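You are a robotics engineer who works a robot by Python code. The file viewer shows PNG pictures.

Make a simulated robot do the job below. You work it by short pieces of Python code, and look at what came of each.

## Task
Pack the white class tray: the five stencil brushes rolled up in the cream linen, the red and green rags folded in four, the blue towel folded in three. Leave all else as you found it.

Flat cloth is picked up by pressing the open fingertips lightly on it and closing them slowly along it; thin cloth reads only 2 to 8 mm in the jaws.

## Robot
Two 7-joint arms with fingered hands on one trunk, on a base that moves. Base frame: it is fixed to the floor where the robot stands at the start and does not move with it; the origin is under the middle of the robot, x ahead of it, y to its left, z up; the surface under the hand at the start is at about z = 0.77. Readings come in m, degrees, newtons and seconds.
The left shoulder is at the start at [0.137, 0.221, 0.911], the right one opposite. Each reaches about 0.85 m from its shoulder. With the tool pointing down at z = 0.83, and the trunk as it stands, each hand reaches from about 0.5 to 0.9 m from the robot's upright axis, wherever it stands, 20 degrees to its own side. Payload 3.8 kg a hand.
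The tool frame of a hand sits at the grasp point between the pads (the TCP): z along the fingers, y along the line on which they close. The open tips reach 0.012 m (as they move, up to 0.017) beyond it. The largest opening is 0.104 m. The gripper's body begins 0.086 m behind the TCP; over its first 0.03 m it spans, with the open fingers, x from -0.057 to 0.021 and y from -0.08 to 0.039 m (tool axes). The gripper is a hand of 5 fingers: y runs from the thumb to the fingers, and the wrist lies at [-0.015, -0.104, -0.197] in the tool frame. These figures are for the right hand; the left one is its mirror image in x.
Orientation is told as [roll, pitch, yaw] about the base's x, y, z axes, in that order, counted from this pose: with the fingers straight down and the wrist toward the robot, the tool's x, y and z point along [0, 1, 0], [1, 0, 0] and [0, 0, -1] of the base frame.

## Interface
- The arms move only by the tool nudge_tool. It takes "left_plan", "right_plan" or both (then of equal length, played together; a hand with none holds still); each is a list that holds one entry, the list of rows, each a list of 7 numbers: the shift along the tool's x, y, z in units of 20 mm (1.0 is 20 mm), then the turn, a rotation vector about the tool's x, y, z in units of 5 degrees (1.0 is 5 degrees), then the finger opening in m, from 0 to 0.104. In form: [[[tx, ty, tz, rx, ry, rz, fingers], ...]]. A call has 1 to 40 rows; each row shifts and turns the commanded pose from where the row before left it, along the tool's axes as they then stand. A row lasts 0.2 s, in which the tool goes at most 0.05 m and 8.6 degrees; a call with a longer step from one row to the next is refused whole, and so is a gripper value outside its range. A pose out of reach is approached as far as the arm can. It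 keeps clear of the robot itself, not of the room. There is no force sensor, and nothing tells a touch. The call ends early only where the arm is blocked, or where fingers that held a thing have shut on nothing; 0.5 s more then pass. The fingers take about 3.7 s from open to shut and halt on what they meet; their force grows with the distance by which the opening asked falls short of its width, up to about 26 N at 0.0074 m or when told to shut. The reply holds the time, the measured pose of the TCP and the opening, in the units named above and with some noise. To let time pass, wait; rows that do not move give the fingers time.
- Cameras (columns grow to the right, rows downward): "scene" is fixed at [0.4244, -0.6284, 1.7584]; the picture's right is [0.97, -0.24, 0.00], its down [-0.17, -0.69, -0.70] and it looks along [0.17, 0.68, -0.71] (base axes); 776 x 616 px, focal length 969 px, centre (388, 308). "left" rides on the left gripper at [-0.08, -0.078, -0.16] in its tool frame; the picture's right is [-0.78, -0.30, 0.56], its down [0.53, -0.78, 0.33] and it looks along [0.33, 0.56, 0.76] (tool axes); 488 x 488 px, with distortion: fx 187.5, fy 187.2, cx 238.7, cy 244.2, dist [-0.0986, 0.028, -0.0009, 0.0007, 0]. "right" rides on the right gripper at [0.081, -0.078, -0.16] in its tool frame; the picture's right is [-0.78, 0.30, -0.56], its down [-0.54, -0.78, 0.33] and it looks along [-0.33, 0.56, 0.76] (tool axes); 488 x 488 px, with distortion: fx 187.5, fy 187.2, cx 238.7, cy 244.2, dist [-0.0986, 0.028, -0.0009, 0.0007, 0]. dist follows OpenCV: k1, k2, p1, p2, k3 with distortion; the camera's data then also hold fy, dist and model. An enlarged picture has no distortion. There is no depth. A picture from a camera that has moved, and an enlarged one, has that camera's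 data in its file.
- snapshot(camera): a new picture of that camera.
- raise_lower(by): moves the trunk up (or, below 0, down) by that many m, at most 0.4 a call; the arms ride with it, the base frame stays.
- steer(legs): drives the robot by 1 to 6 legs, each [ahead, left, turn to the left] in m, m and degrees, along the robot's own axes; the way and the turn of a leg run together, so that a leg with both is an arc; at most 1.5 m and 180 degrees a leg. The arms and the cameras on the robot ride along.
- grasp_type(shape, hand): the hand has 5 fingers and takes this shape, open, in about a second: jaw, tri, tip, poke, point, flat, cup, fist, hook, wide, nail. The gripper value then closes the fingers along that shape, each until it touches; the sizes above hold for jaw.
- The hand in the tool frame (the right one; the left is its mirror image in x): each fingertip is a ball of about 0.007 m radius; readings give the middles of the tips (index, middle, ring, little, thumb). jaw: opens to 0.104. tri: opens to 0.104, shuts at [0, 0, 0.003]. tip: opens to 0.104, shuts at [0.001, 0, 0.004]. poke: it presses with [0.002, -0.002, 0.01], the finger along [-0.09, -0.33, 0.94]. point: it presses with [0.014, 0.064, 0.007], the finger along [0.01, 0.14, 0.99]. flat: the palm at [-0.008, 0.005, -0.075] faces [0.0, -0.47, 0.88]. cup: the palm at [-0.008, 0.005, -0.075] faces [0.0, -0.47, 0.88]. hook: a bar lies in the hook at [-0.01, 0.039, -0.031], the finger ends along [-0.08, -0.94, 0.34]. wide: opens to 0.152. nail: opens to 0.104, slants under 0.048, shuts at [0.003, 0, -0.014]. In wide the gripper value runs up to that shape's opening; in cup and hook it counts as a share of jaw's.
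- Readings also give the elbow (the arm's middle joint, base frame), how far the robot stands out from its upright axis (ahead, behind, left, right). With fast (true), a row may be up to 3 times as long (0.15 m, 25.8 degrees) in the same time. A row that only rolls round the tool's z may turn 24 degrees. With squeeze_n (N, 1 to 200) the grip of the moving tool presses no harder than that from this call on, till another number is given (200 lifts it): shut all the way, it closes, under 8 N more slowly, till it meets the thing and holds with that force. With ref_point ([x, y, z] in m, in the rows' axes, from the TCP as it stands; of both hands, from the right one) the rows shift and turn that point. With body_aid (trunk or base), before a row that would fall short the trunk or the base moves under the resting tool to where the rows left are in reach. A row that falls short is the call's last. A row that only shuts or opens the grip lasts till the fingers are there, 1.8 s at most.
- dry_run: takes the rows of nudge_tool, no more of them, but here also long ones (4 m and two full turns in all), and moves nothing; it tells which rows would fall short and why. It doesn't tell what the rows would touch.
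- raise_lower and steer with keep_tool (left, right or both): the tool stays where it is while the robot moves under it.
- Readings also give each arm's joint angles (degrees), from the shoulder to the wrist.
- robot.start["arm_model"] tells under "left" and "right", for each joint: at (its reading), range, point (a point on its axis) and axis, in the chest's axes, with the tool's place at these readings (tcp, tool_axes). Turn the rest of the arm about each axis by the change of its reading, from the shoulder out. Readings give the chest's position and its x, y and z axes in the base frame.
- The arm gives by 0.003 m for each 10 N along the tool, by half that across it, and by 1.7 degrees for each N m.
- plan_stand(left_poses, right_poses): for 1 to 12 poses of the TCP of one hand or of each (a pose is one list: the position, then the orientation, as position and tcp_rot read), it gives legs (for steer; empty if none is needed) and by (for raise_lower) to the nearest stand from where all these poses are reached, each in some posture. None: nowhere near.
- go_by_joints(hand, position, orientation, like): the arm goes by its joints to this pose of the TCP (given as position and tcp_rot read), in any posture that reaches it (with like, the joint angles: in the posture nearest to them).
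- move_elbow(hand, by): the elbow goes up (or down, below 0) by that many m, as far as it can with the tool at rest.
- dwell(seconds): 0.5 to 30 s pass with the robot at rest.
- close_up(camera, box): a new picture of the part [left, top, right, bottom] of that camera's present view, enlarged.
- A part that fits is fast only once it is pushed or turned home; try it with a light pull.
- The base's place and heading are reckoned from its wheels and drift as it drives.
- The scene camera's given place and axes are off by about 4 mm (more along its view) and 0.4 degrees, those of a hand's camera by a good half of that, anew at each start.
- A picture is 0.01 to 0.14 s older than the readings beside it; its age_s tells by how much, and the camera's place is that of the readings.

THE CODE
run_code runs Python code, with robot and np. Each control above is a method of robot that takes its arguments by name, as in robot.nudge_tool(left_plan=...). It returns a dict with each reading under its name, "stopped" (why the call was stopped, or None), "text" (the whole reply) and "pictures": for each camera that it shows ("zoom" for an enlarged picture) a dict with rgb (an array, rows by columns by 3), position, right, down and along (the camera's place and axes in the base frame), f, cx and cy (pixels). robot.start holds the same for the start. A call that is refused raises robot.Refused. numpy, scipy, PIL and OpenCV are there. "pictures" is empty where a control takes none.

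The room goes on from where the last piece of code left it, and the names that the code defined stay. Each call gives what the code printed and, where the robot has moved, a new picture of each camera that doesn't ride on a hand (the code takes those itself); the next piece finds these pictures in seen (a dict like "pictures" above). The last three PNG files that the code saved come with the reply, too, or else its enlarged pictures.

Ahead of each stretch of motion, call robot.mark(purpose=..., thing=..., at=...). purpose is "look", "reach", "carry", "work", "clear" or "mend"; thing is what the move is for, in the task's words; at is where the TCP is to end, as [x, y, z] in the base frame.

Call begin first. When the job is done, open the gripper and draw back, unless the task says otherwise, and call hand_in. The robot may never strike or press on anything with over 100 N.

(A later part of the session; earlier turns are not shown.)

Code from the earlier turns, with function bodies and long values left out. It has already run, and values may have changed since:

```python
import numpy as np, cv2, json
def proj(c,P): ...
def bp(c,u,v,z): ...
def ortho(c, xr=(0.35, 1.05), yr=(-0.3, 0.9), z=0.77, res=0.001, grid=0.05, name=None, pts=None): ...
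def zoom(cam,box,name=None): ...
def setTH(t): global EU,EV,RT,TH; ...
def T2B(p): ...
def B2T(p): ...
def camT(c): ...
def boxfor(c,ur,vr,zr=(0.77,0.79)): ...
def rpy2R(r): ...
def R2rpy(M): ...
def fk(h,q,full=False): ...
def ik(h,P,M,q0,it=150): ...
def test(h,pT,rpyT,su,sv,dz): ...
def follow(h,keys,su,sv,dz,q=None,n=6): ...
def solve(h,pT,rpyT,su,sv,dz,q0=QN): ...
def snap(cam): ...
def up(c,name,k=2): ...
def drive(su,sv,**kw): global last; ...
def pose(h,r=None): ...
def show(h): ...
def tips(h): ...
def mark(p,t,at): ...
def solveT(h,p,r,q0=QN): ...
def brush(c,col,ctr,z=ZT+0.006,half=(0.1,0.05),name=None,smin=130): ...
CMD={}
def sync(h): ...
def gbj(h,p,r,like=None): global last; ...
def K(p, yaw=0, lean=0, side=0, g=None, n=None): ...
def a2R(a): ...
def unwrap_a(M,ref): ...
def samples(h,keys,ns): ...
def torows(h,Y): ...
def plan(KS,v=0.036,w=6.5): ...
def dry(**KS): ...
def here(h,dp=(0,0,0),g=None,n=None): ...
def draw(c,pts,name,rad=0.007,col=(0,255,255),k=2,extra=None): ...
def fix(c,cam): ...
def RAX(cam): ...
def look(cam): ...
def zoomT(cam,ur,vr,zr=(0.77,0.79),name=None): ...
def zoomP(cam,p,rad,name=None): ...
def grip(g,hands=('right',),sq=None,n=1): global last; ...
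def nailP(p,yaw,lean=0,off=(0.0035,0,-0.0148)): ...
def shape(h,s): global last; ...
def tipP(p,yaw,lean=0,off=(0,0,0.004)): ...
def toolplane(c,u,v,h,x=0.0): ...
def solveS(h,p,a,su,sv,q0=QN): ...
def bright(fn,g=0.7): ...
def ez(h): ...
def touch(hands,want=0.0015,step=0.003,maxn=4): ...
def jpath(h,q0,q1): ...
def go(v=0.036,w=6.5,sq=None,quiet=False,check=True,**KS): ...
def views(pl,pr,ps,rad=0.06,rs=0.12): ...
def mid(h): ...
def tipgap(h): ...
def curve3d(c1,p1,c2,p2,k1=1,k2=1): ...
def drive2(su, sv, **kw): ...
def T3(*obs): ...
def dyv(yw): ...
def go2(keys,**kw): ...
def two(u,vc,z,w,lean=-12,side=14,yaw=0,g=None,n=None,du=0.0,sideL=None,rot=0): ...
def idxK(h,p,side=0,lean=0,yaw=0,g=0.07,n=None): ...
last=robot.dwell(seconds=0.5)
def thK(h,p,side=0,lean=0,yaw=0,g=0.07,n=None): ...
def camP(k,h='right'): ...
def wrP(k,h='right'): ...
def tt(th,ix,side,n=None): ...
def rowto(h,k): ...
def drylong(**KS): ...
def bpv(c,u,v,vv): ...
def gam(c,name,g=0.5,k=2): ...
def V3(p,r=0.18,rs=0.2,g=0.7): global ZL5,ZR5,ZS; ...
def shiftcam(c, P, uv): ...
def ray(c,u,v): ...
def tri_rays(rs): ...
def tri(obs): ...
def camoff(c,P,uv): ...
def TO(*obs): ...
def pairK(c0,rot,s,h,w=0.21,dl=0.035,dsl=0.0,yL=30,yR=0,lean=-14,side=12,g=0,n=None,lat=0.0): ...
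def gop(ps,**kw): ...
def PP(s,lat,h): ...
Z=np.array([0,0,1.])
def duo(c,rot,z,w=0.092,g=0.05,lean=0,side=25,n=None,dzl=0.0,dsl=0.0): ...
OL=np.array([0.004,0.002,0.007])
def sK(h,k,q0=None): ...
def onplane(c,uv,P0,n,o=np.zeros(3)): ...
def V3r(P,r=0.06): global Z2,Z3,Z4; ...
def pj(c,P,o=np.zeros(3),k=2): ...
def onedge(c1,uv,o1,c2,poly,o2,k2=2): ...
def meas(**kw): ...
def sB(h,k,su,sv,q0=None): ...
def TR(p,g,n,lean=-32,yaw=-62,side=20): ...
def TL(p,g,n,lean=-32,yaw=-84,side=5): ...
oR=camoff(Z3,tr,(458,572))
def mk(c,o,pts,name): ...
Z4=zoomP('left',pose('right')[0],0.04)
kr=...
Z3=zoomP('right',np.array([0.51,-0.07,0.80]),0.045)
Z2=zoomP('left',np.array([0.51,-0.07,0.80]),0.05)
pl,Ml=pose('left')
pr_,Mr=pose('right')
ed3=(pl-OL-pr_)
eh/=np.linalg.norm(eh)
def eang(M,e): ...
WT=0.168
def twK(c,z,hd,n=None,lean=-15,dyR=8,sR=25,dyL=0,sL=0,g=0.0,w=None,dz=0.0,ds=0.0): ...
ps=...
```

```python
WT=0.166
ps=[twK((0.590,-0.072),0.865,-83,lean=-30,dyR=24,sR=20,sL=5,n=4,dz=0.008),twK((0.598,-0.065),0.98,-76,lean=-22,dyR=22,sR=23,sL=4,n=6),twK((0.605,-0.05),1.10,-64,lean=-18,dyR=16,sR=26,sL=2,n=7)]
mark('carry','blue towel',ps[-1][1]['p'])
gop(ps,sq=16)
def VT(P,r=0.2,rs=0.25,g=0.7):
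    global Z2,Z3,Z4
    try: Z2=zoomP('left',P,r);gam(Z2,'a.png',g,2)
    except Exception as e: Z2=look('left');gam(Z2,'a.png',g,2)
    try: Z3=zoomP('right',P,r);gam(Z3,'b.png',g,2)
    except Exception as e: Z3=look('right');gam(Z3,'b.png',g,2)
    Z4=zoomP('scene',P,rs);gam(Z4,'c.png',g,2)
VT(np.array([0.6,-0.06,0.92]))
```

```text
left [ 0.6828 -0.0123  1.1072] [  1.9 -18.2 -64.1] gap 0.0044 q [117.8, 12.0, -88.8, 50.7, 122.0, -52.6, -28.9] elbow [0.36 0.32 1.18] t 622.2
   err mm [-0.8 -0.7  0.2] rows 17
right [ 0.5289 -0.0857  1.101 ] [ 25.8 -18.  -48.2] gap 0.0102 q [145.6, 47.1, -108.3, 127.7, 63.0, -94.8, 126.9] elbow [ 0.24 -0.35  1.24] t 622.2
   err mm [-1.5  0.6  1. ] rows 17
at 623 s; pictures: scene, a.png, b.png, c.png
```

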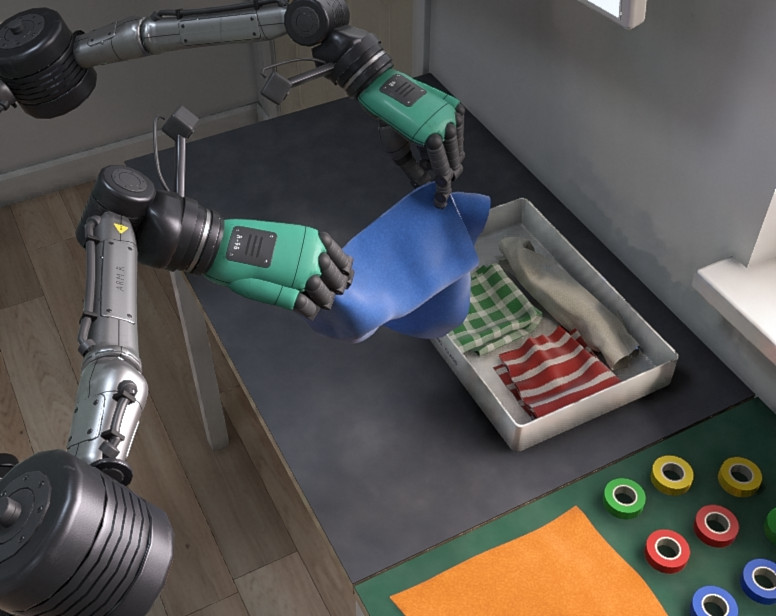

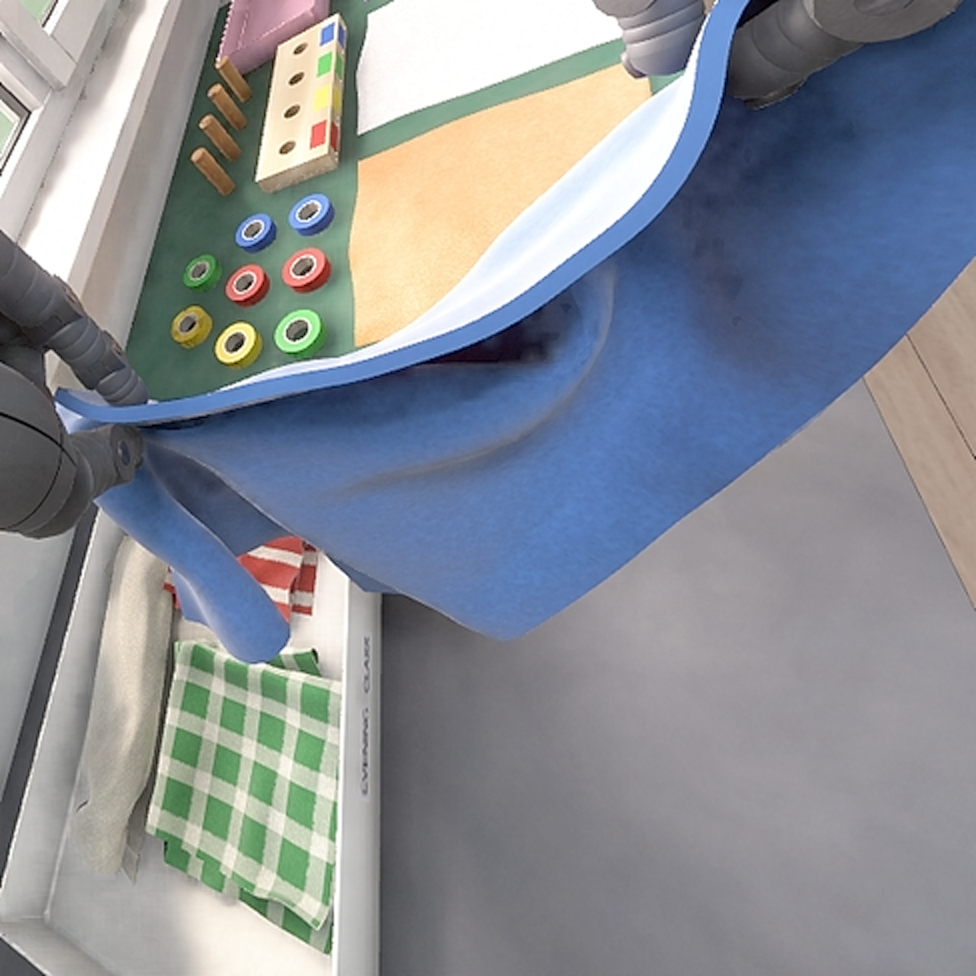

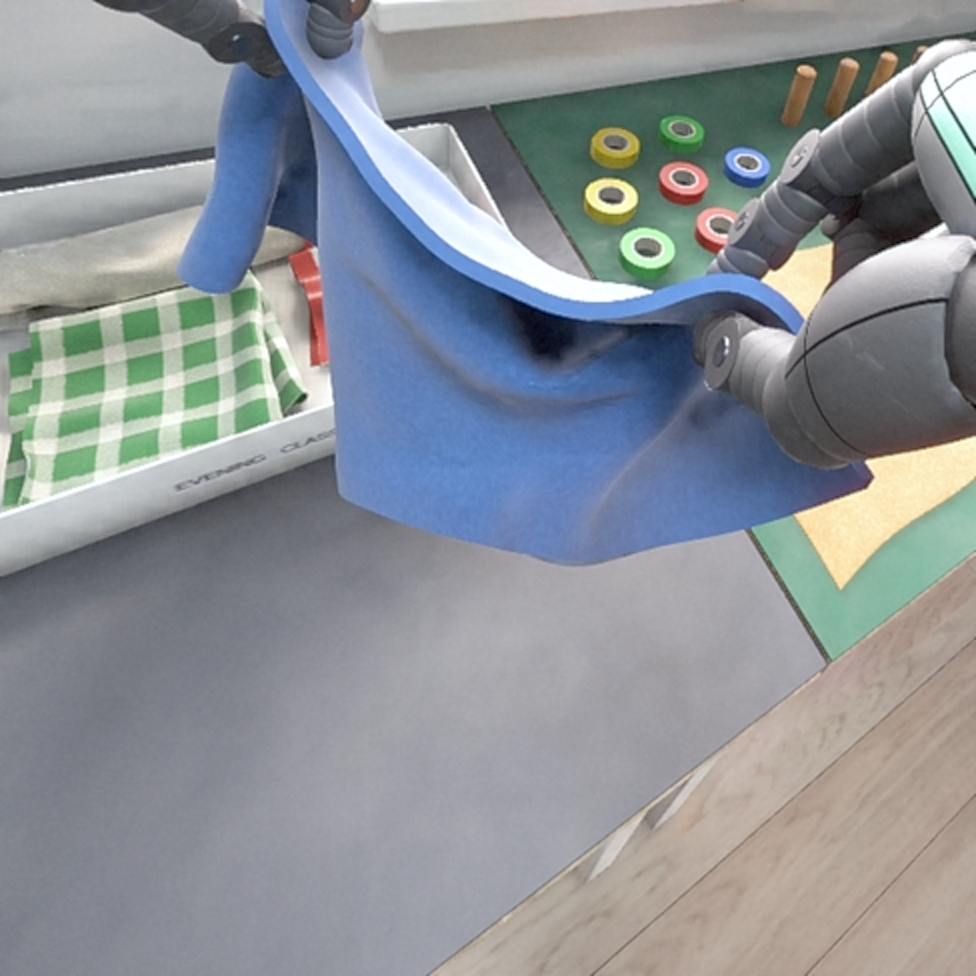

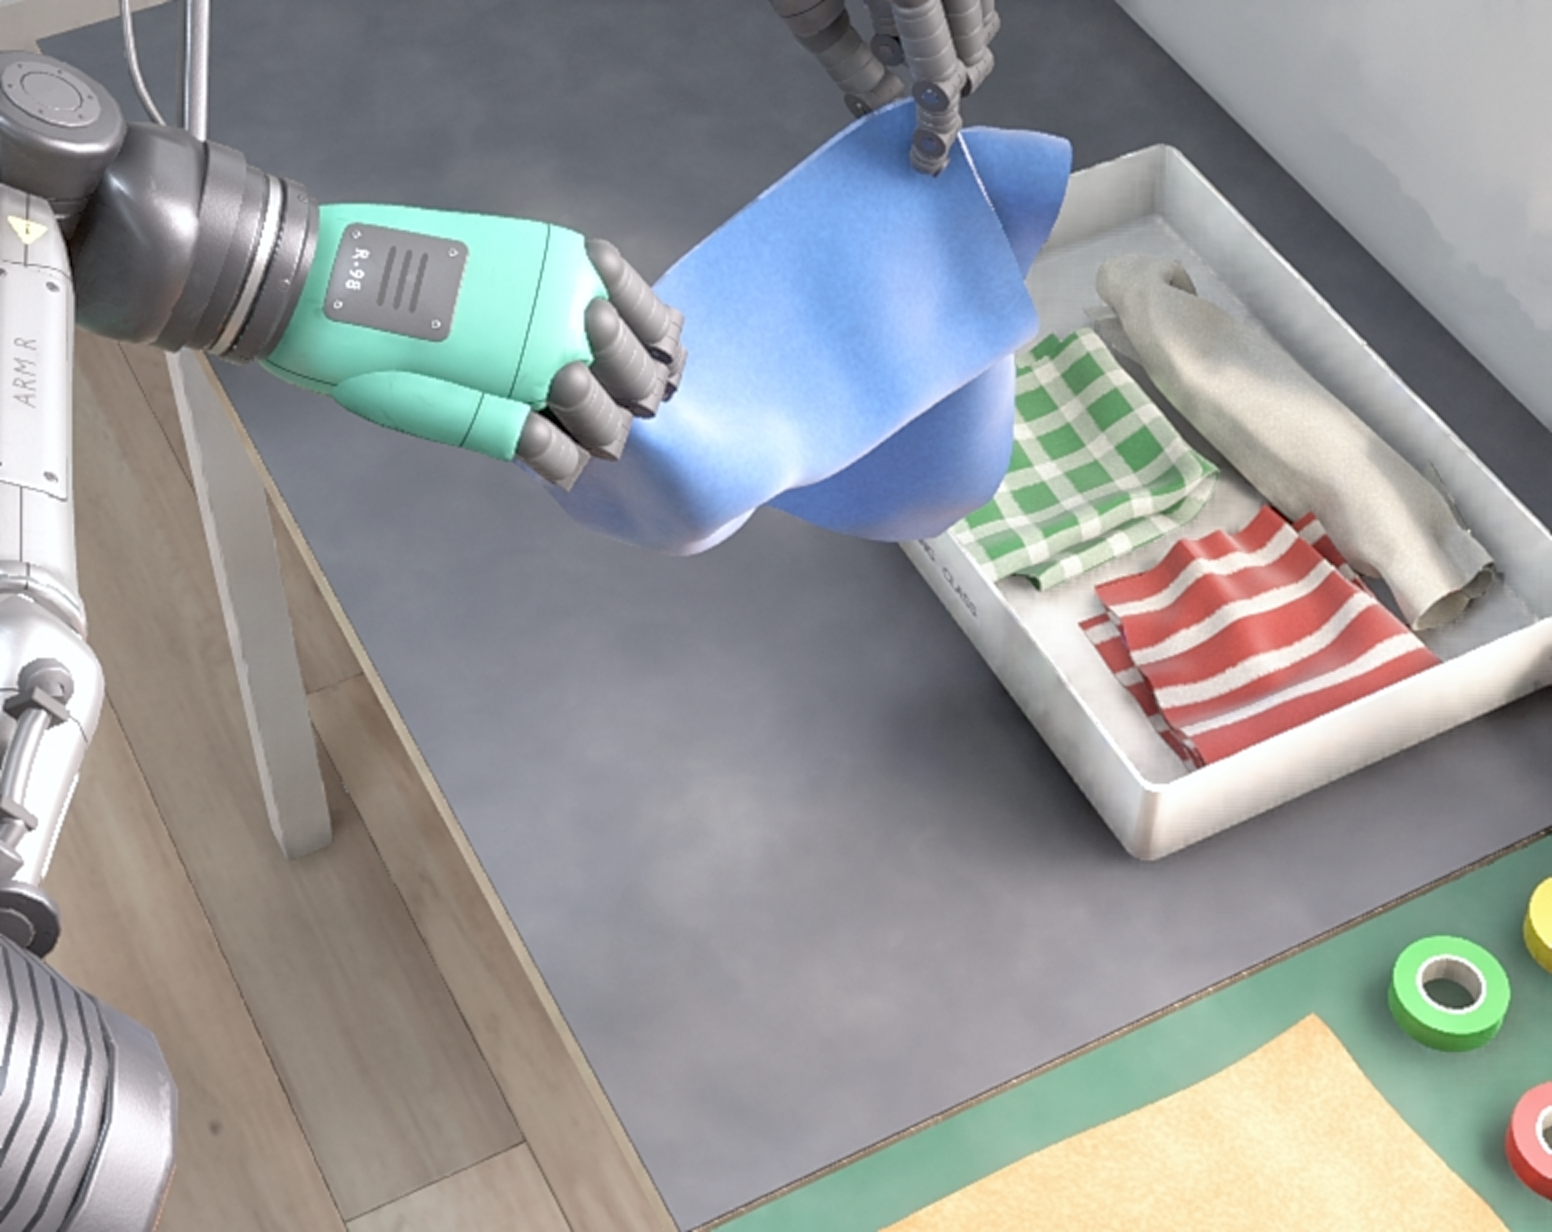

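```python
pl=pose('left')[0]
Z2=zoomP('left',pl+np.array([0,0,-0.012]),0.035);gam(Z2,'a.png',0.5,2)
Z3=zoomP('right',pl+np.array([0,0,-0.015]),0.04);gam(Z3,'b.png',0.5,2)
Z4=zoomP('scene',pl+np.array([0,0,-0.015]),0.06);gam(Z4,'c.png',0.6,1)
print(last['left_fingertips'],last['right_fingertips'])
```

```text
[[-0.0018, 0.0052, 0.0024], [0.0081, -0.002, -0.0595], [0.0249, -0.0038, -0.0655], [0.0368, -0.005, -0.07], [0.0059, -0.009, 0.002]] [[0.0034, 0.0079, 0.0018], [-0.0084, -0.0034, -0.059], [-0.0244, -0.0041, -0.0653], [-0.0372, -0.0057, -0.0702], [0.0, -0.0079, 0.0023]]
at 623 s; pictures: a.png, b.png, c.png
```

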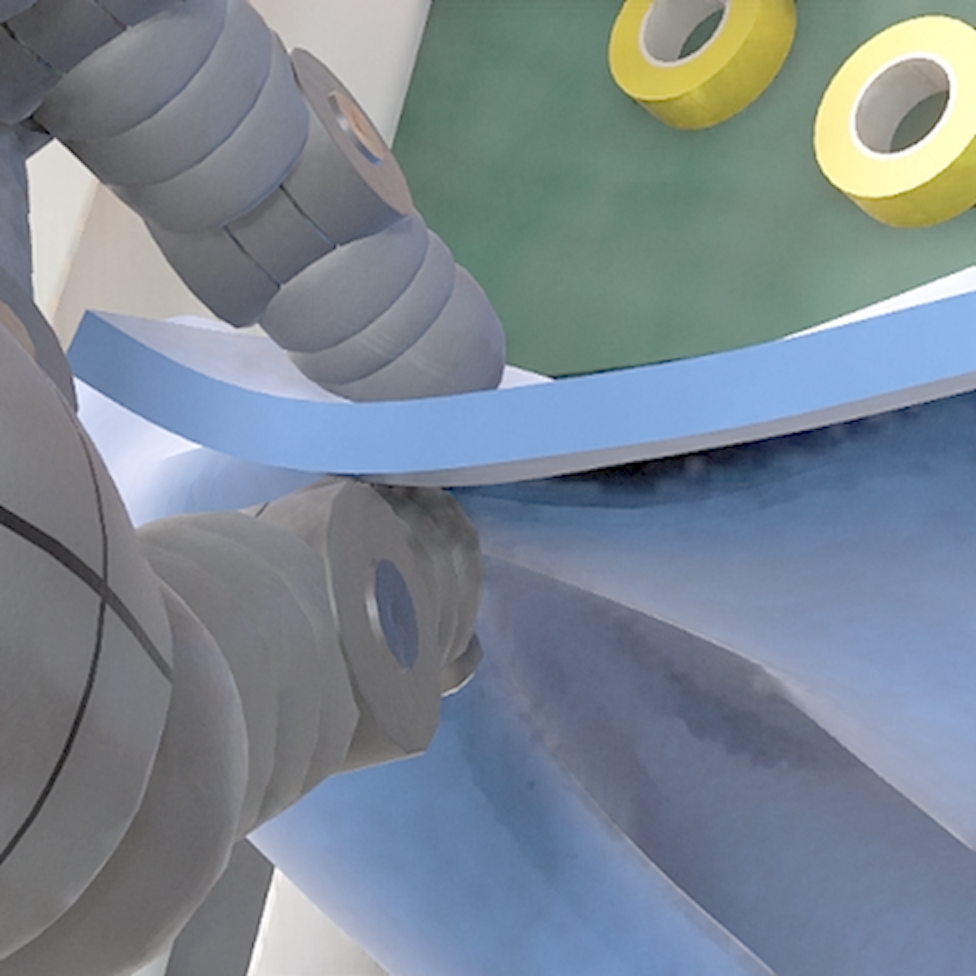

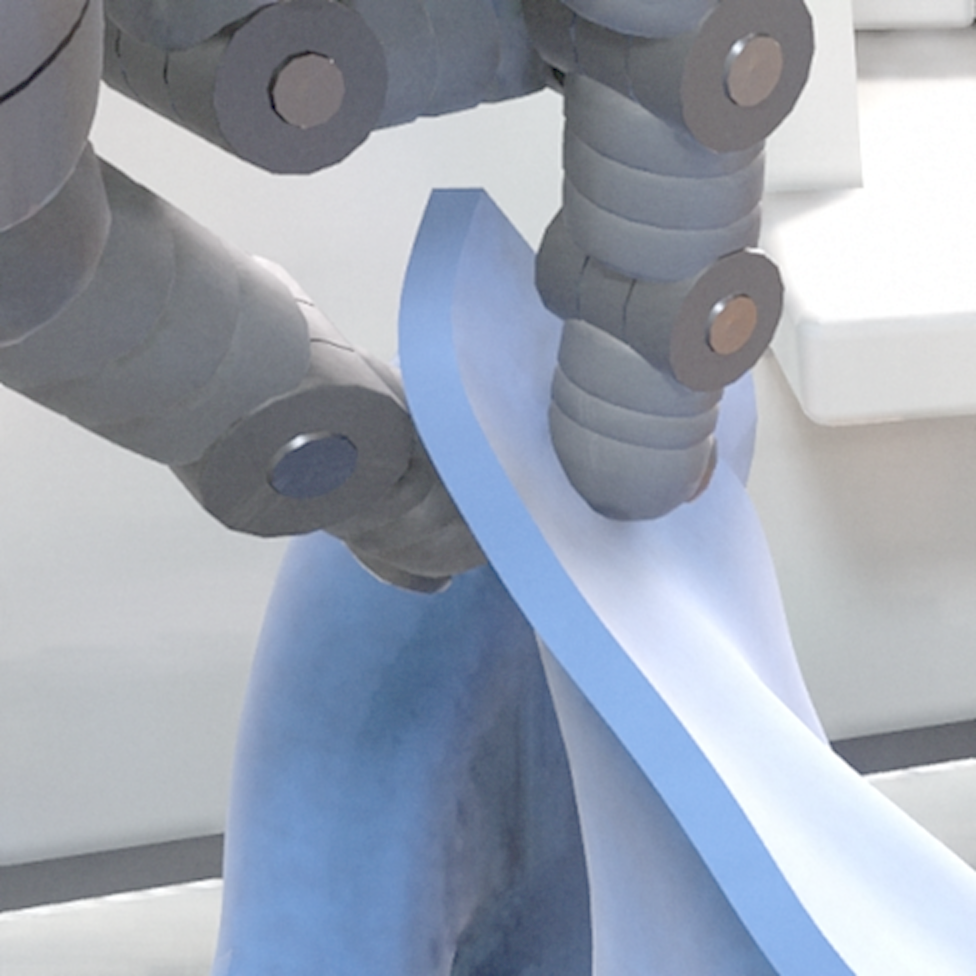

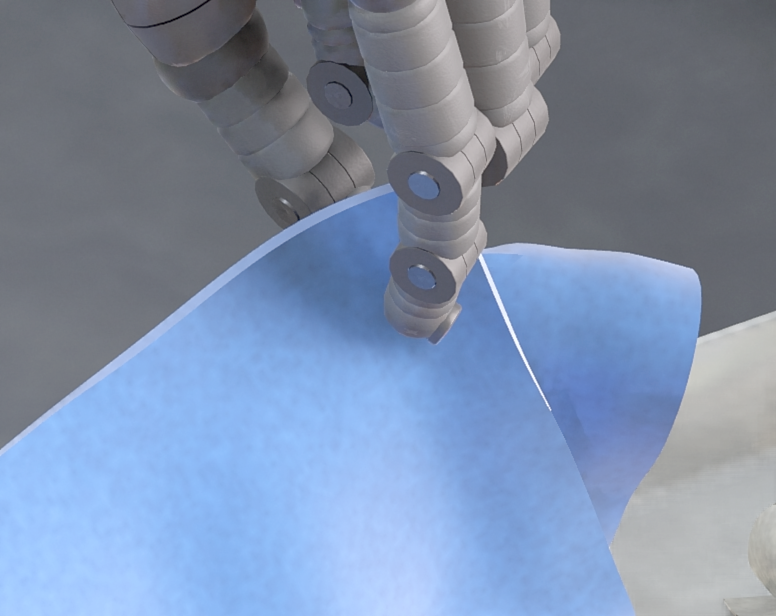

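```python
ps=[twK((0.592,-0.075),0.97,-72,lean=-22,dyR=20,sR=24,sL=3,n=5),twK((0.583,-0.03),0.885,-75,lean=-29,dyR=23,sR=22,sL=4,n=5),twK((0.577,0.03),0.828,-76,lean=-34,dyR=24,sR=22,sL=5,n=6)]
drylong(left=[p[0] for p in ps],right=[p[1] for p in ps])
mark('mend','blue towel (free a fold caught in the left pinch)',ps[-1][0]['p'])
gop(ps,sq=16)
pl=pose('left')[0]
Z2=zoomP('left',pl+np.array([-0.01,-0.01,-0.02]),0.07);gam(Z2,'a.png',0.6,2)
Z3=zoomP('right',pl+np.array([-0.04,0,-0.02]),0.09);gam(Z3,'b.png',0.6,2)
Z4=zoomP('scene',np.array([0.6,-0.02,0.8]),0.15);gam(Z4,'c.png',0.7,2)
```

```text
every row is in reach
left [0.6614 0.0519 0.8357] [  5.1 -33.9 -76. ] gap 0.0041 q [74.2, 28.2, -70.5, 64.8, 132.0, -39.1, -78.5] elbow [0.33 0.4  0.98] t 626.8
   err mm [-0.2 -0.2  0.7] rows 16
right [0.4959 0.011  0.8285] [ 22.3 -33.8 -52.4] gap 0.0102 q [110.4, 3.1, -128.8, 113.4, 43.0, -115.2, 167.9] elbow [ 0.37 -0.15  1.12] t 626.8
   err mm [-0.5  1.1  0.5] rows 16
at 627 s; pictures: scene, a.png, b.png, c.png
```

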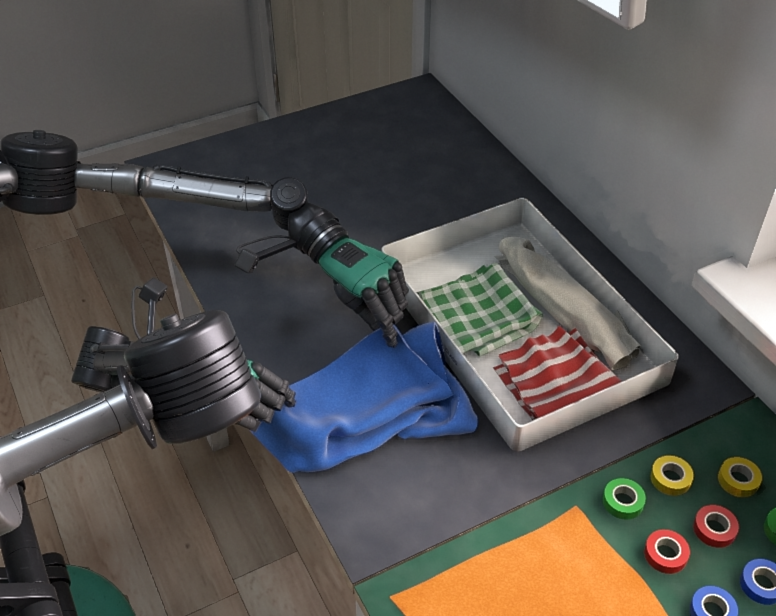

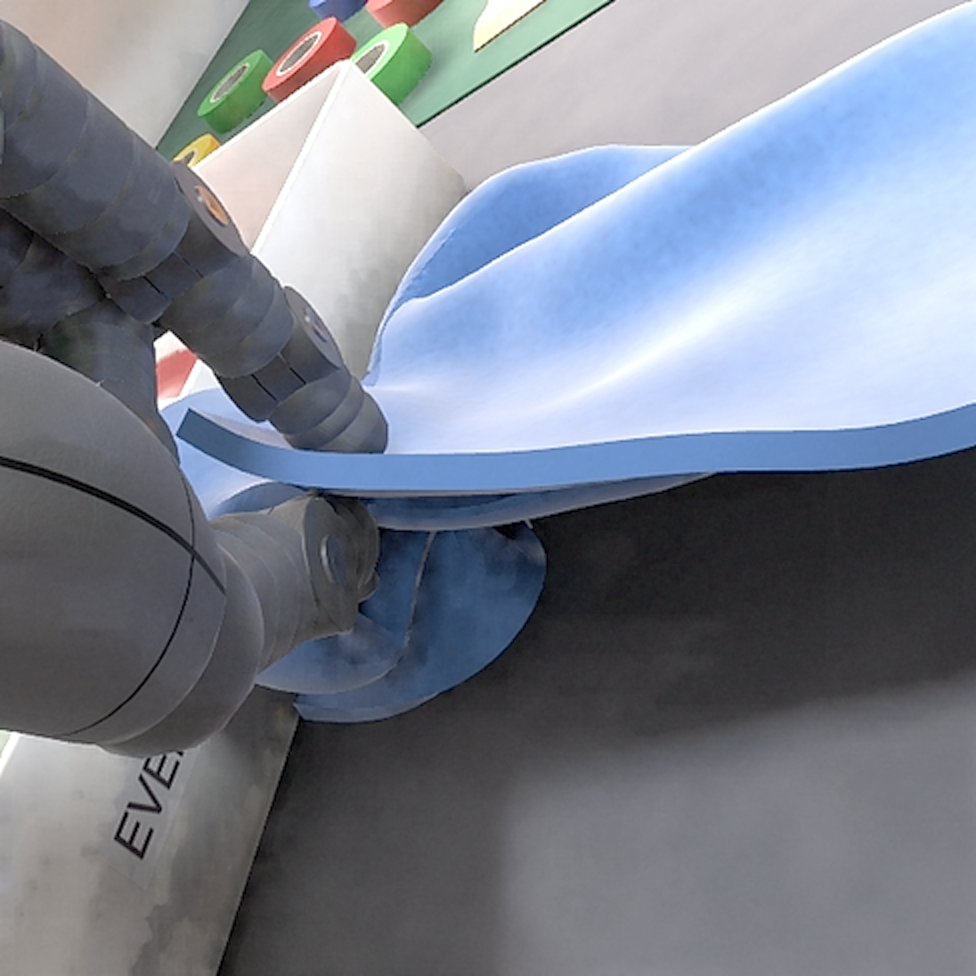

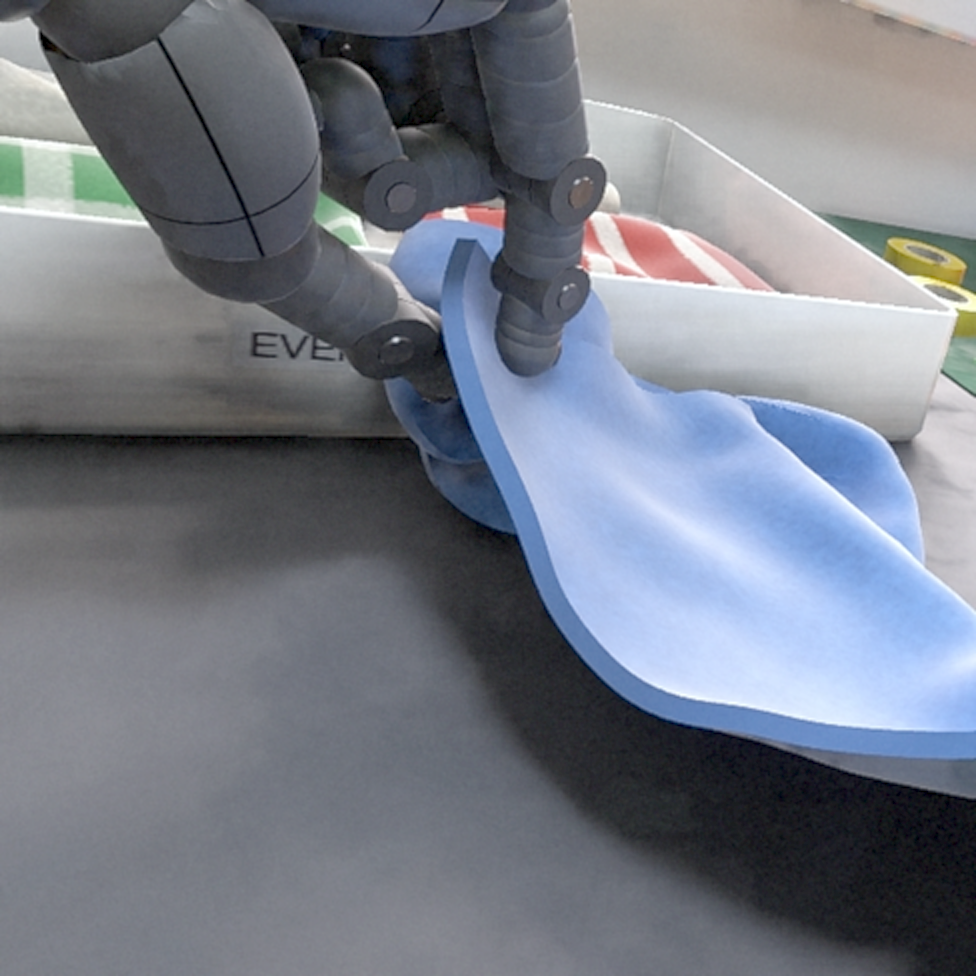

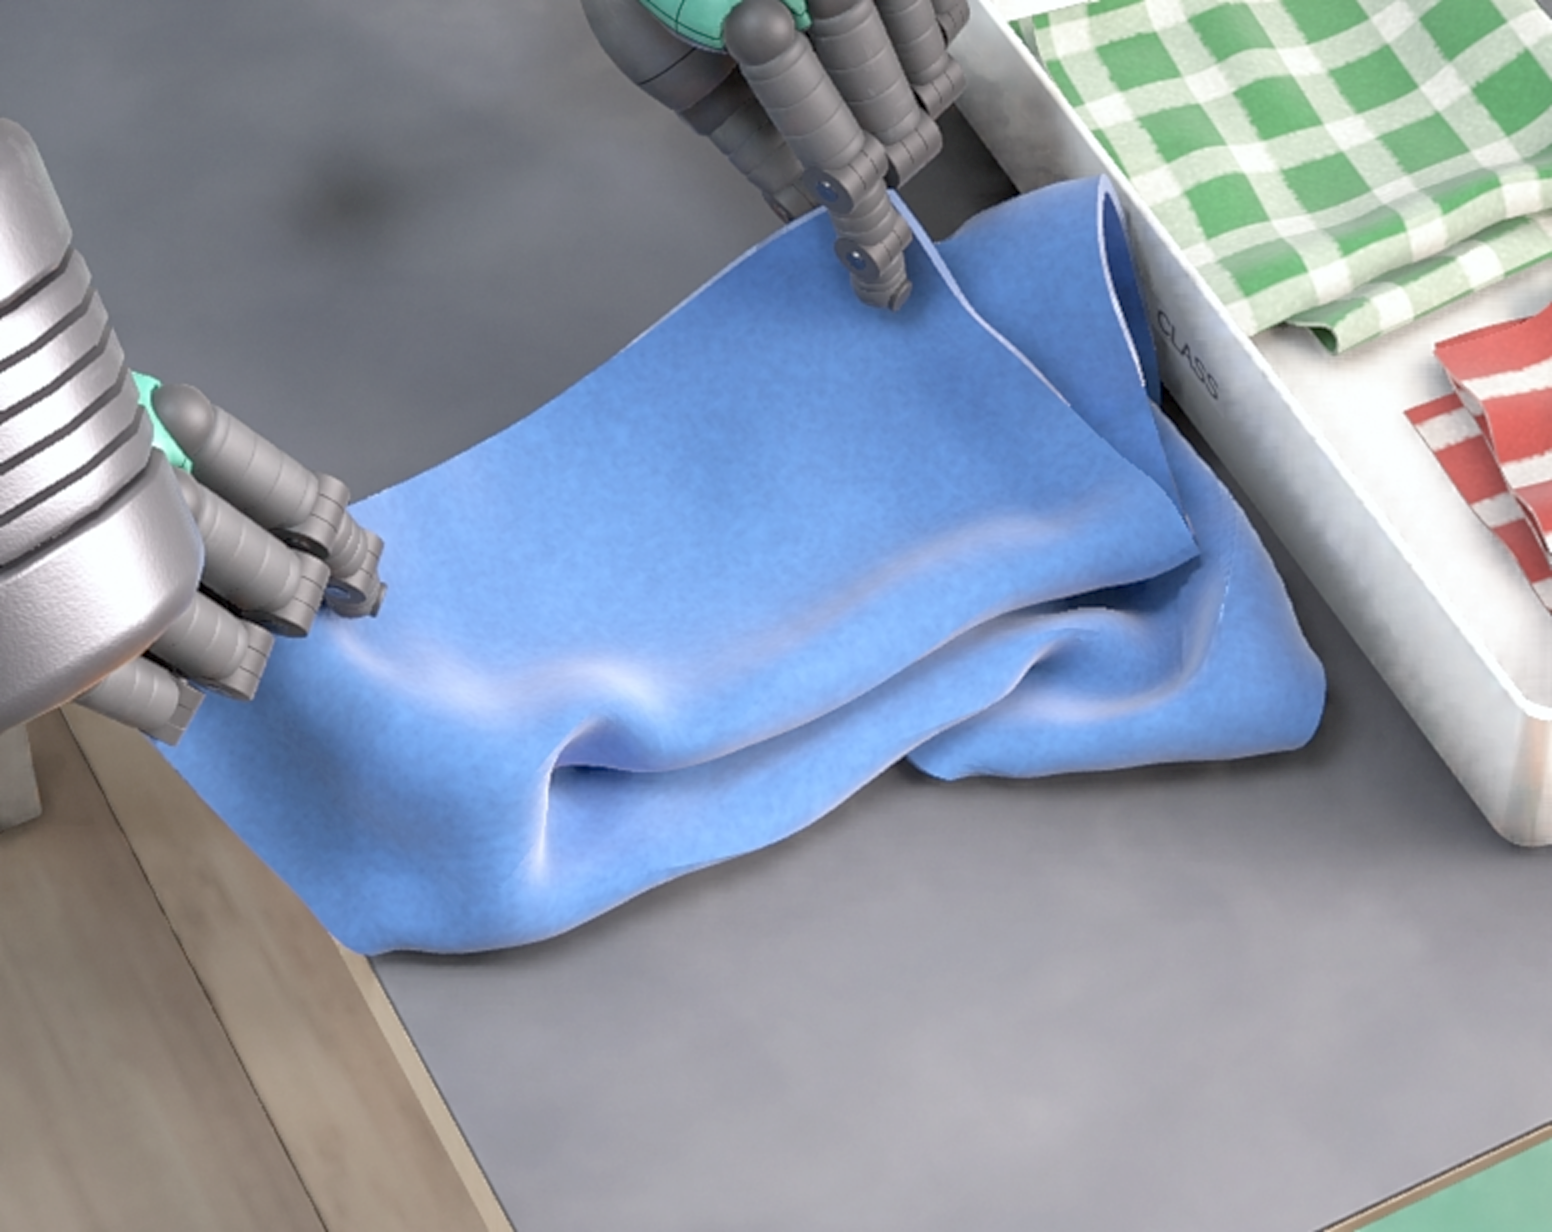

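```python
P_,M_=CMD['left'];thL=P_+M_@np.array([0,-0.0075,0.003]);print(thL)
LP=dict(side=5,lean=-34,yaw=-76)
mark('mend','blue towel (free a fold caught in the left pinch)',P_)
go(left=[thK('left',thL+np.array([0,-0.002,0]),g=0.016,n=3,**LP),thK('left',thL+np.array([0,-0.002,0]),g=0.020,n=2,**LP)],sq=16)
def VL():
    global Z2,Z3,Z4
    pl=pose('left')[0]
    Z2=zoomP('left',pl+np.array([-0.01,0,-0.02]),0.06);gam(Z2,'a.png',0.5,2)
    Z3=zoomP('right',pl+np.array([-0.02,0,-0.02]),0.06);gam(Z3,'b.png',0.5,2)
    Z4=zoomP('scene',pl+np.array([-0.03,-0.04,-0.02]),0.12);gam(Z4,'c.png',0.7,1)
VL()
```

```text
[0.66068833 0.05655431 0.8283284 ]
left [0.6634 0.0415 0.8408] [  5.1 -33.8 -76. ] gap 0.0197 q [75.1, 26.8, -70.9, 64.1, 131.1, -38.7, -77.2] elbow [0.33 0.4  0.98] t 628.2
   err mm [-0.1 -0.5  0.2] rows 5
at 628 s; pictures: scene, a.png, b.png, c.png
```

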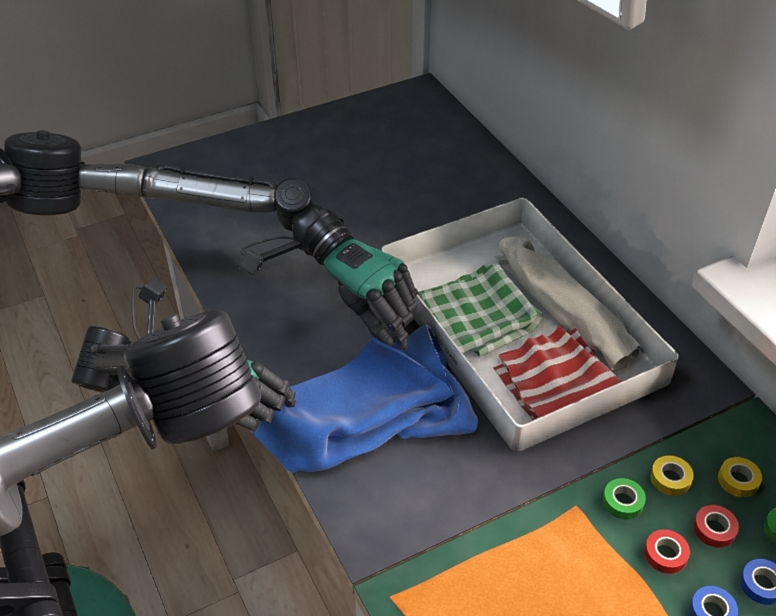

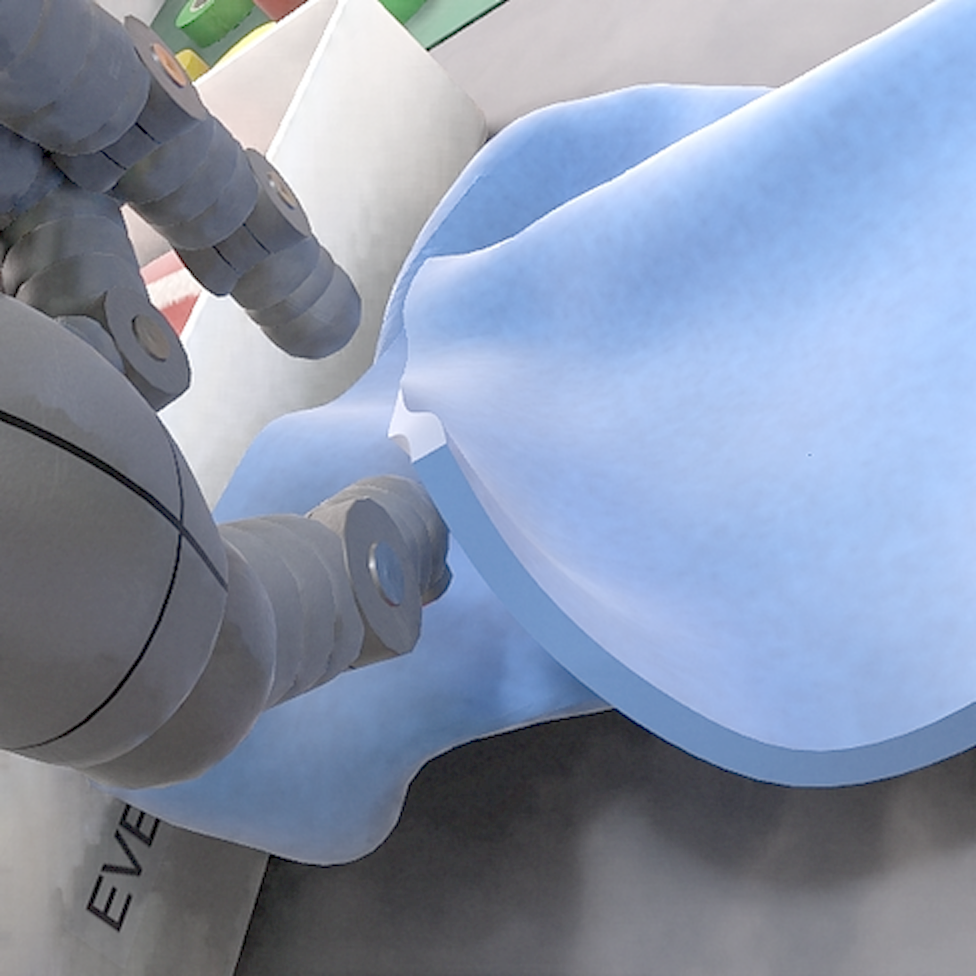

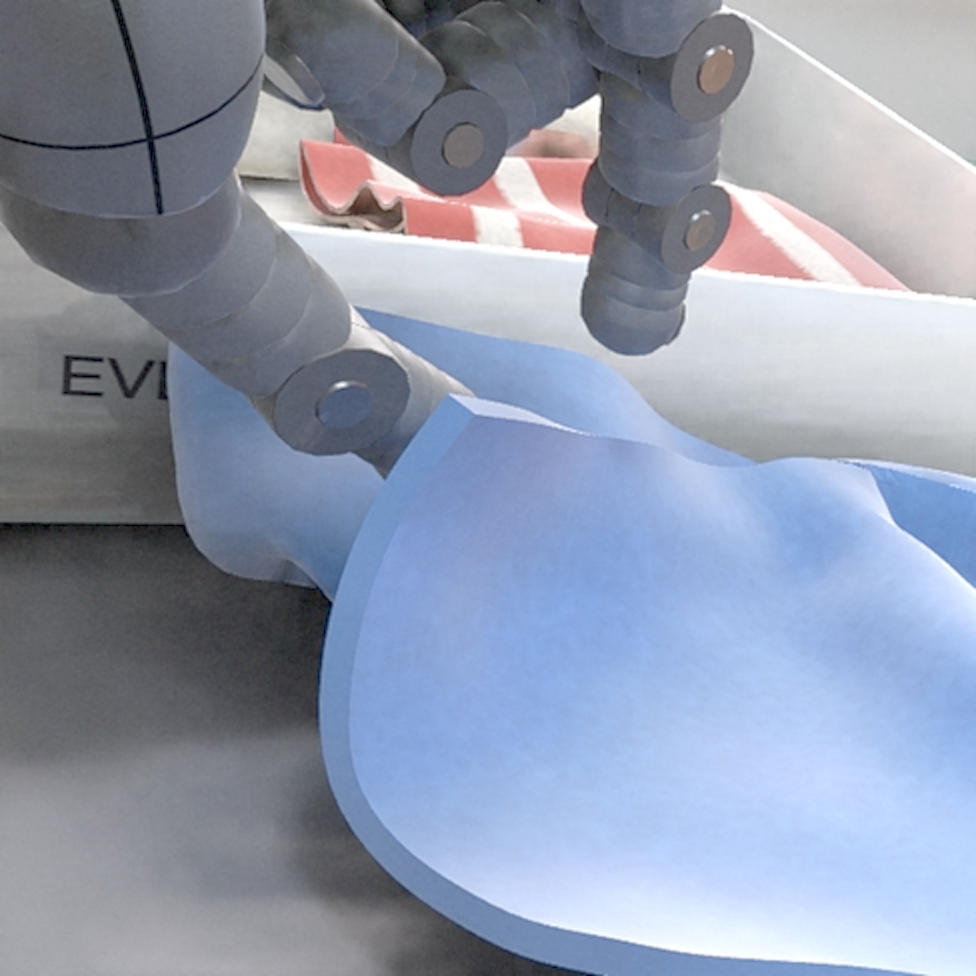

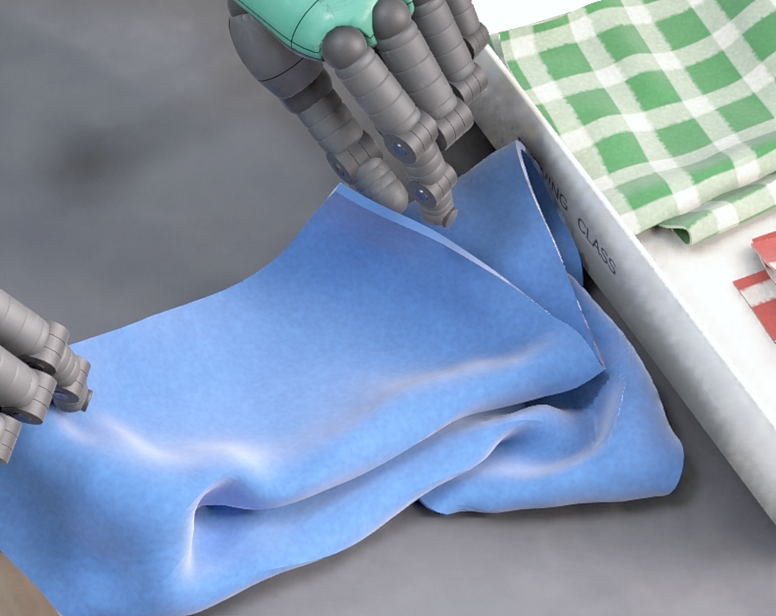

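```python
tl=tips('left')[4];il=tips('left')[0];print(tl.round(4),il.round(4))
oL2=camoff(Z2,tl,(388,538));oR=camoff(Z3,il,(632,310));oS=camoff(Z4,tl,(386*2,190*2));print(oL2.round(4),oR.round(4),oS.round(4))
meas(Ptop=((445,445),(475,415),(335,190)),Pbot=((412,462),(450,393),(341,183)),lobetip=(None,(170,345),(518,141)),ridgeend=((425,258),(870,472),(603,372)))
pe=[(475,415),(440,455),(405,510),(375,580),(357,650),(350,720),(358,785),(385,835),(440,880),(520,915),(620,940),(760,958),(976,968)]
for uv in [(470,490),(520,565),(570,625),(640,690),(720,735),(810,750),(900,735),(970,705)]: print('end edge',uv,onedge(Z2,uv,oL2,Z3,pe,oR))
ps_=[(335,190),(375,208),(410,224),(450,245),(490,270),(530,300),(570,332),(603,372)]
for uv in [(475,415),(520,422),(570,432),(650,445),(720,465)]: print('side edge',uv,onedge(Z3,uv,oR,Z4,ps_,oS,1))
pl_=[(170,345),(178,490),(195,545),(225,572),(300,585),(330,590)]
for uv in [(130,805),(250,850),(340,865),(395,825),(420,765)]: print('lobe rim',uv,onedge(Z2,uv,oL2,Z3,pl_,oR))
```

```text
[0.6606 0.0542 0.8282] [0.6667 0.0258 0.8462]
[0.0006 0.0003 0.0005] [0.0036 0.0046 0.0036] [0.0023 0.0005 0.0014]
Ptop (array([0.6394, 0.056 , 0.8392]), array([0.0008, 0.0009, 0.0017]))
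Pbot (array([0.643 , 0.0577, 0.8402]), array([0.0008, 0.0011, 0.0019]))
lobetip (array([0.7275, 0.0653, 0.8121]), array([0.0014, 0.0014]))
ridgeend (array([ 0.7058, -0.0473,  0.8034]), array([0.0019, 0.0021, 0.0038]))
end edge (470, 490) (array([0.6393, 0.0596, 0.8351]), np.float64(0.2))
end edge (520, 565) (array([0.6387, 0.0635, 0.8261]), np.float64(0.3))
end edge (570, 625) (array([0.6382, 0.0657, 0.8175]), np.float64(0.4))
end edge (640, 690) (array([ 0.8058, -0.0917,  0.6159]), np.float64(0.0))
end edge (720, 735) (array([0.6965, 0.0061, 0.7164]), np.float64(0.0))
end edge (810, 750) (array([0.6295, 0.0632, 0.7852]), np.float64(0.0))
end edge (900, 735) (array([0.6114, 0.0717, 0.7962]), np.float64(14.1))
end edge (970, 705) (array([0.5986, 0.0769, 0.8055]), np.float64(11.0))
side edge (475, 415) (array([0.6396, 0.0565, 0.84  ]), np.float64(6.6))
side edge (520, 422) (array([0.6399, 0.0508, 0.8393]), np.float64(0.0))
side edge (570, 432) (array([0.6553, 0.0368, 0.8318]), np.float64(0.0))
side edge (650, 445) (array([0.6745, 0.0148, 0.8221]), np.float64(0.1))
side edge (720, 465) (array([ 0.6879, -0.0051,  0.8134]), np.float64(0.1))
lobe rim (130, 805) (array([0.7448, 0.0587, 0.7996]), np.float64(0.1))
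lobe rim (250, 850) (array([0.731 , 0.0599, 0.7844]), np.float64(0.0))
lobe rim (340, 865) (array([0.7085, 0.0653, 0.7841]), np.float64(19.1))
lobe rim (395, 825) (array([0.6783, 0.0735, 0.8013]), np.float64(5.0))
lobe rim (420, 765) (array([0.6896, 0.0565, 0.7899]), np.float64(0.0))
at 628 s; pictures: none, as the robot has not moved
```

```python
LP=dict(side=18,lean=-16,yaw=-92)
k1=thK('left',(0.656,0.063,0.830),g=0.036,n=5,side=12,lean=-25,yaw=-85);k2=thK('left',(0.652,0.066,0.8165),g=0.034,n=4,**LP)
print(camP(k2,'left'),camP(here('right')),wrP(k2,'left'),k2['p'])
for k in (k1,k2): print('index',(k['p']+a2R(k['a'])@np.array([0,k['g']/2+0.0075,0.004])).round(4))
drylong(left=[k1,k2])
```

```text
[0.52771753 0.15765133 0.92670957] [0.40708469 0.14895443 0.93252579] [0.60903278 0.19770706 0.98188536] [0.65027905 0.04328175 0.82599576]
index [0.6603 0.0166 0.8507]
index [0.6507 0.0187 0.8291]
every row is in reach
at 628 s; pictures: scene
```

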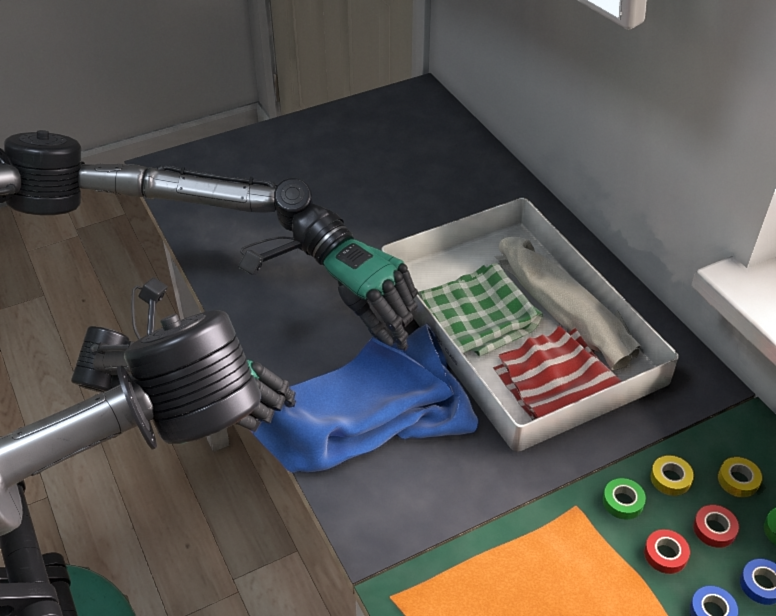

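```python
mark('mend','blue towel (pinch the corner alone)',k2['p'])
go(left=[k1,k2],sq=16)
print(tips('left')[[0,4]].round(4))
VL()
```

```text
left [0.6507 0.0434 0.8271] [ 18.1 -15.9 -91.9] gap 0.035 q [84.9, 26.3, -82.8, 67.4, 118.6, -41.6, -75.4] elbow [0.35 0.39 1.02] t 630.3
   err mm [0.4 0.1 1.1] rows 9
[[0.6514 0.019  0.8297]
 [0.6516 0.0666 0.8174]]
at 630 s; pictures: scene, a.png, b.png, c.png
```

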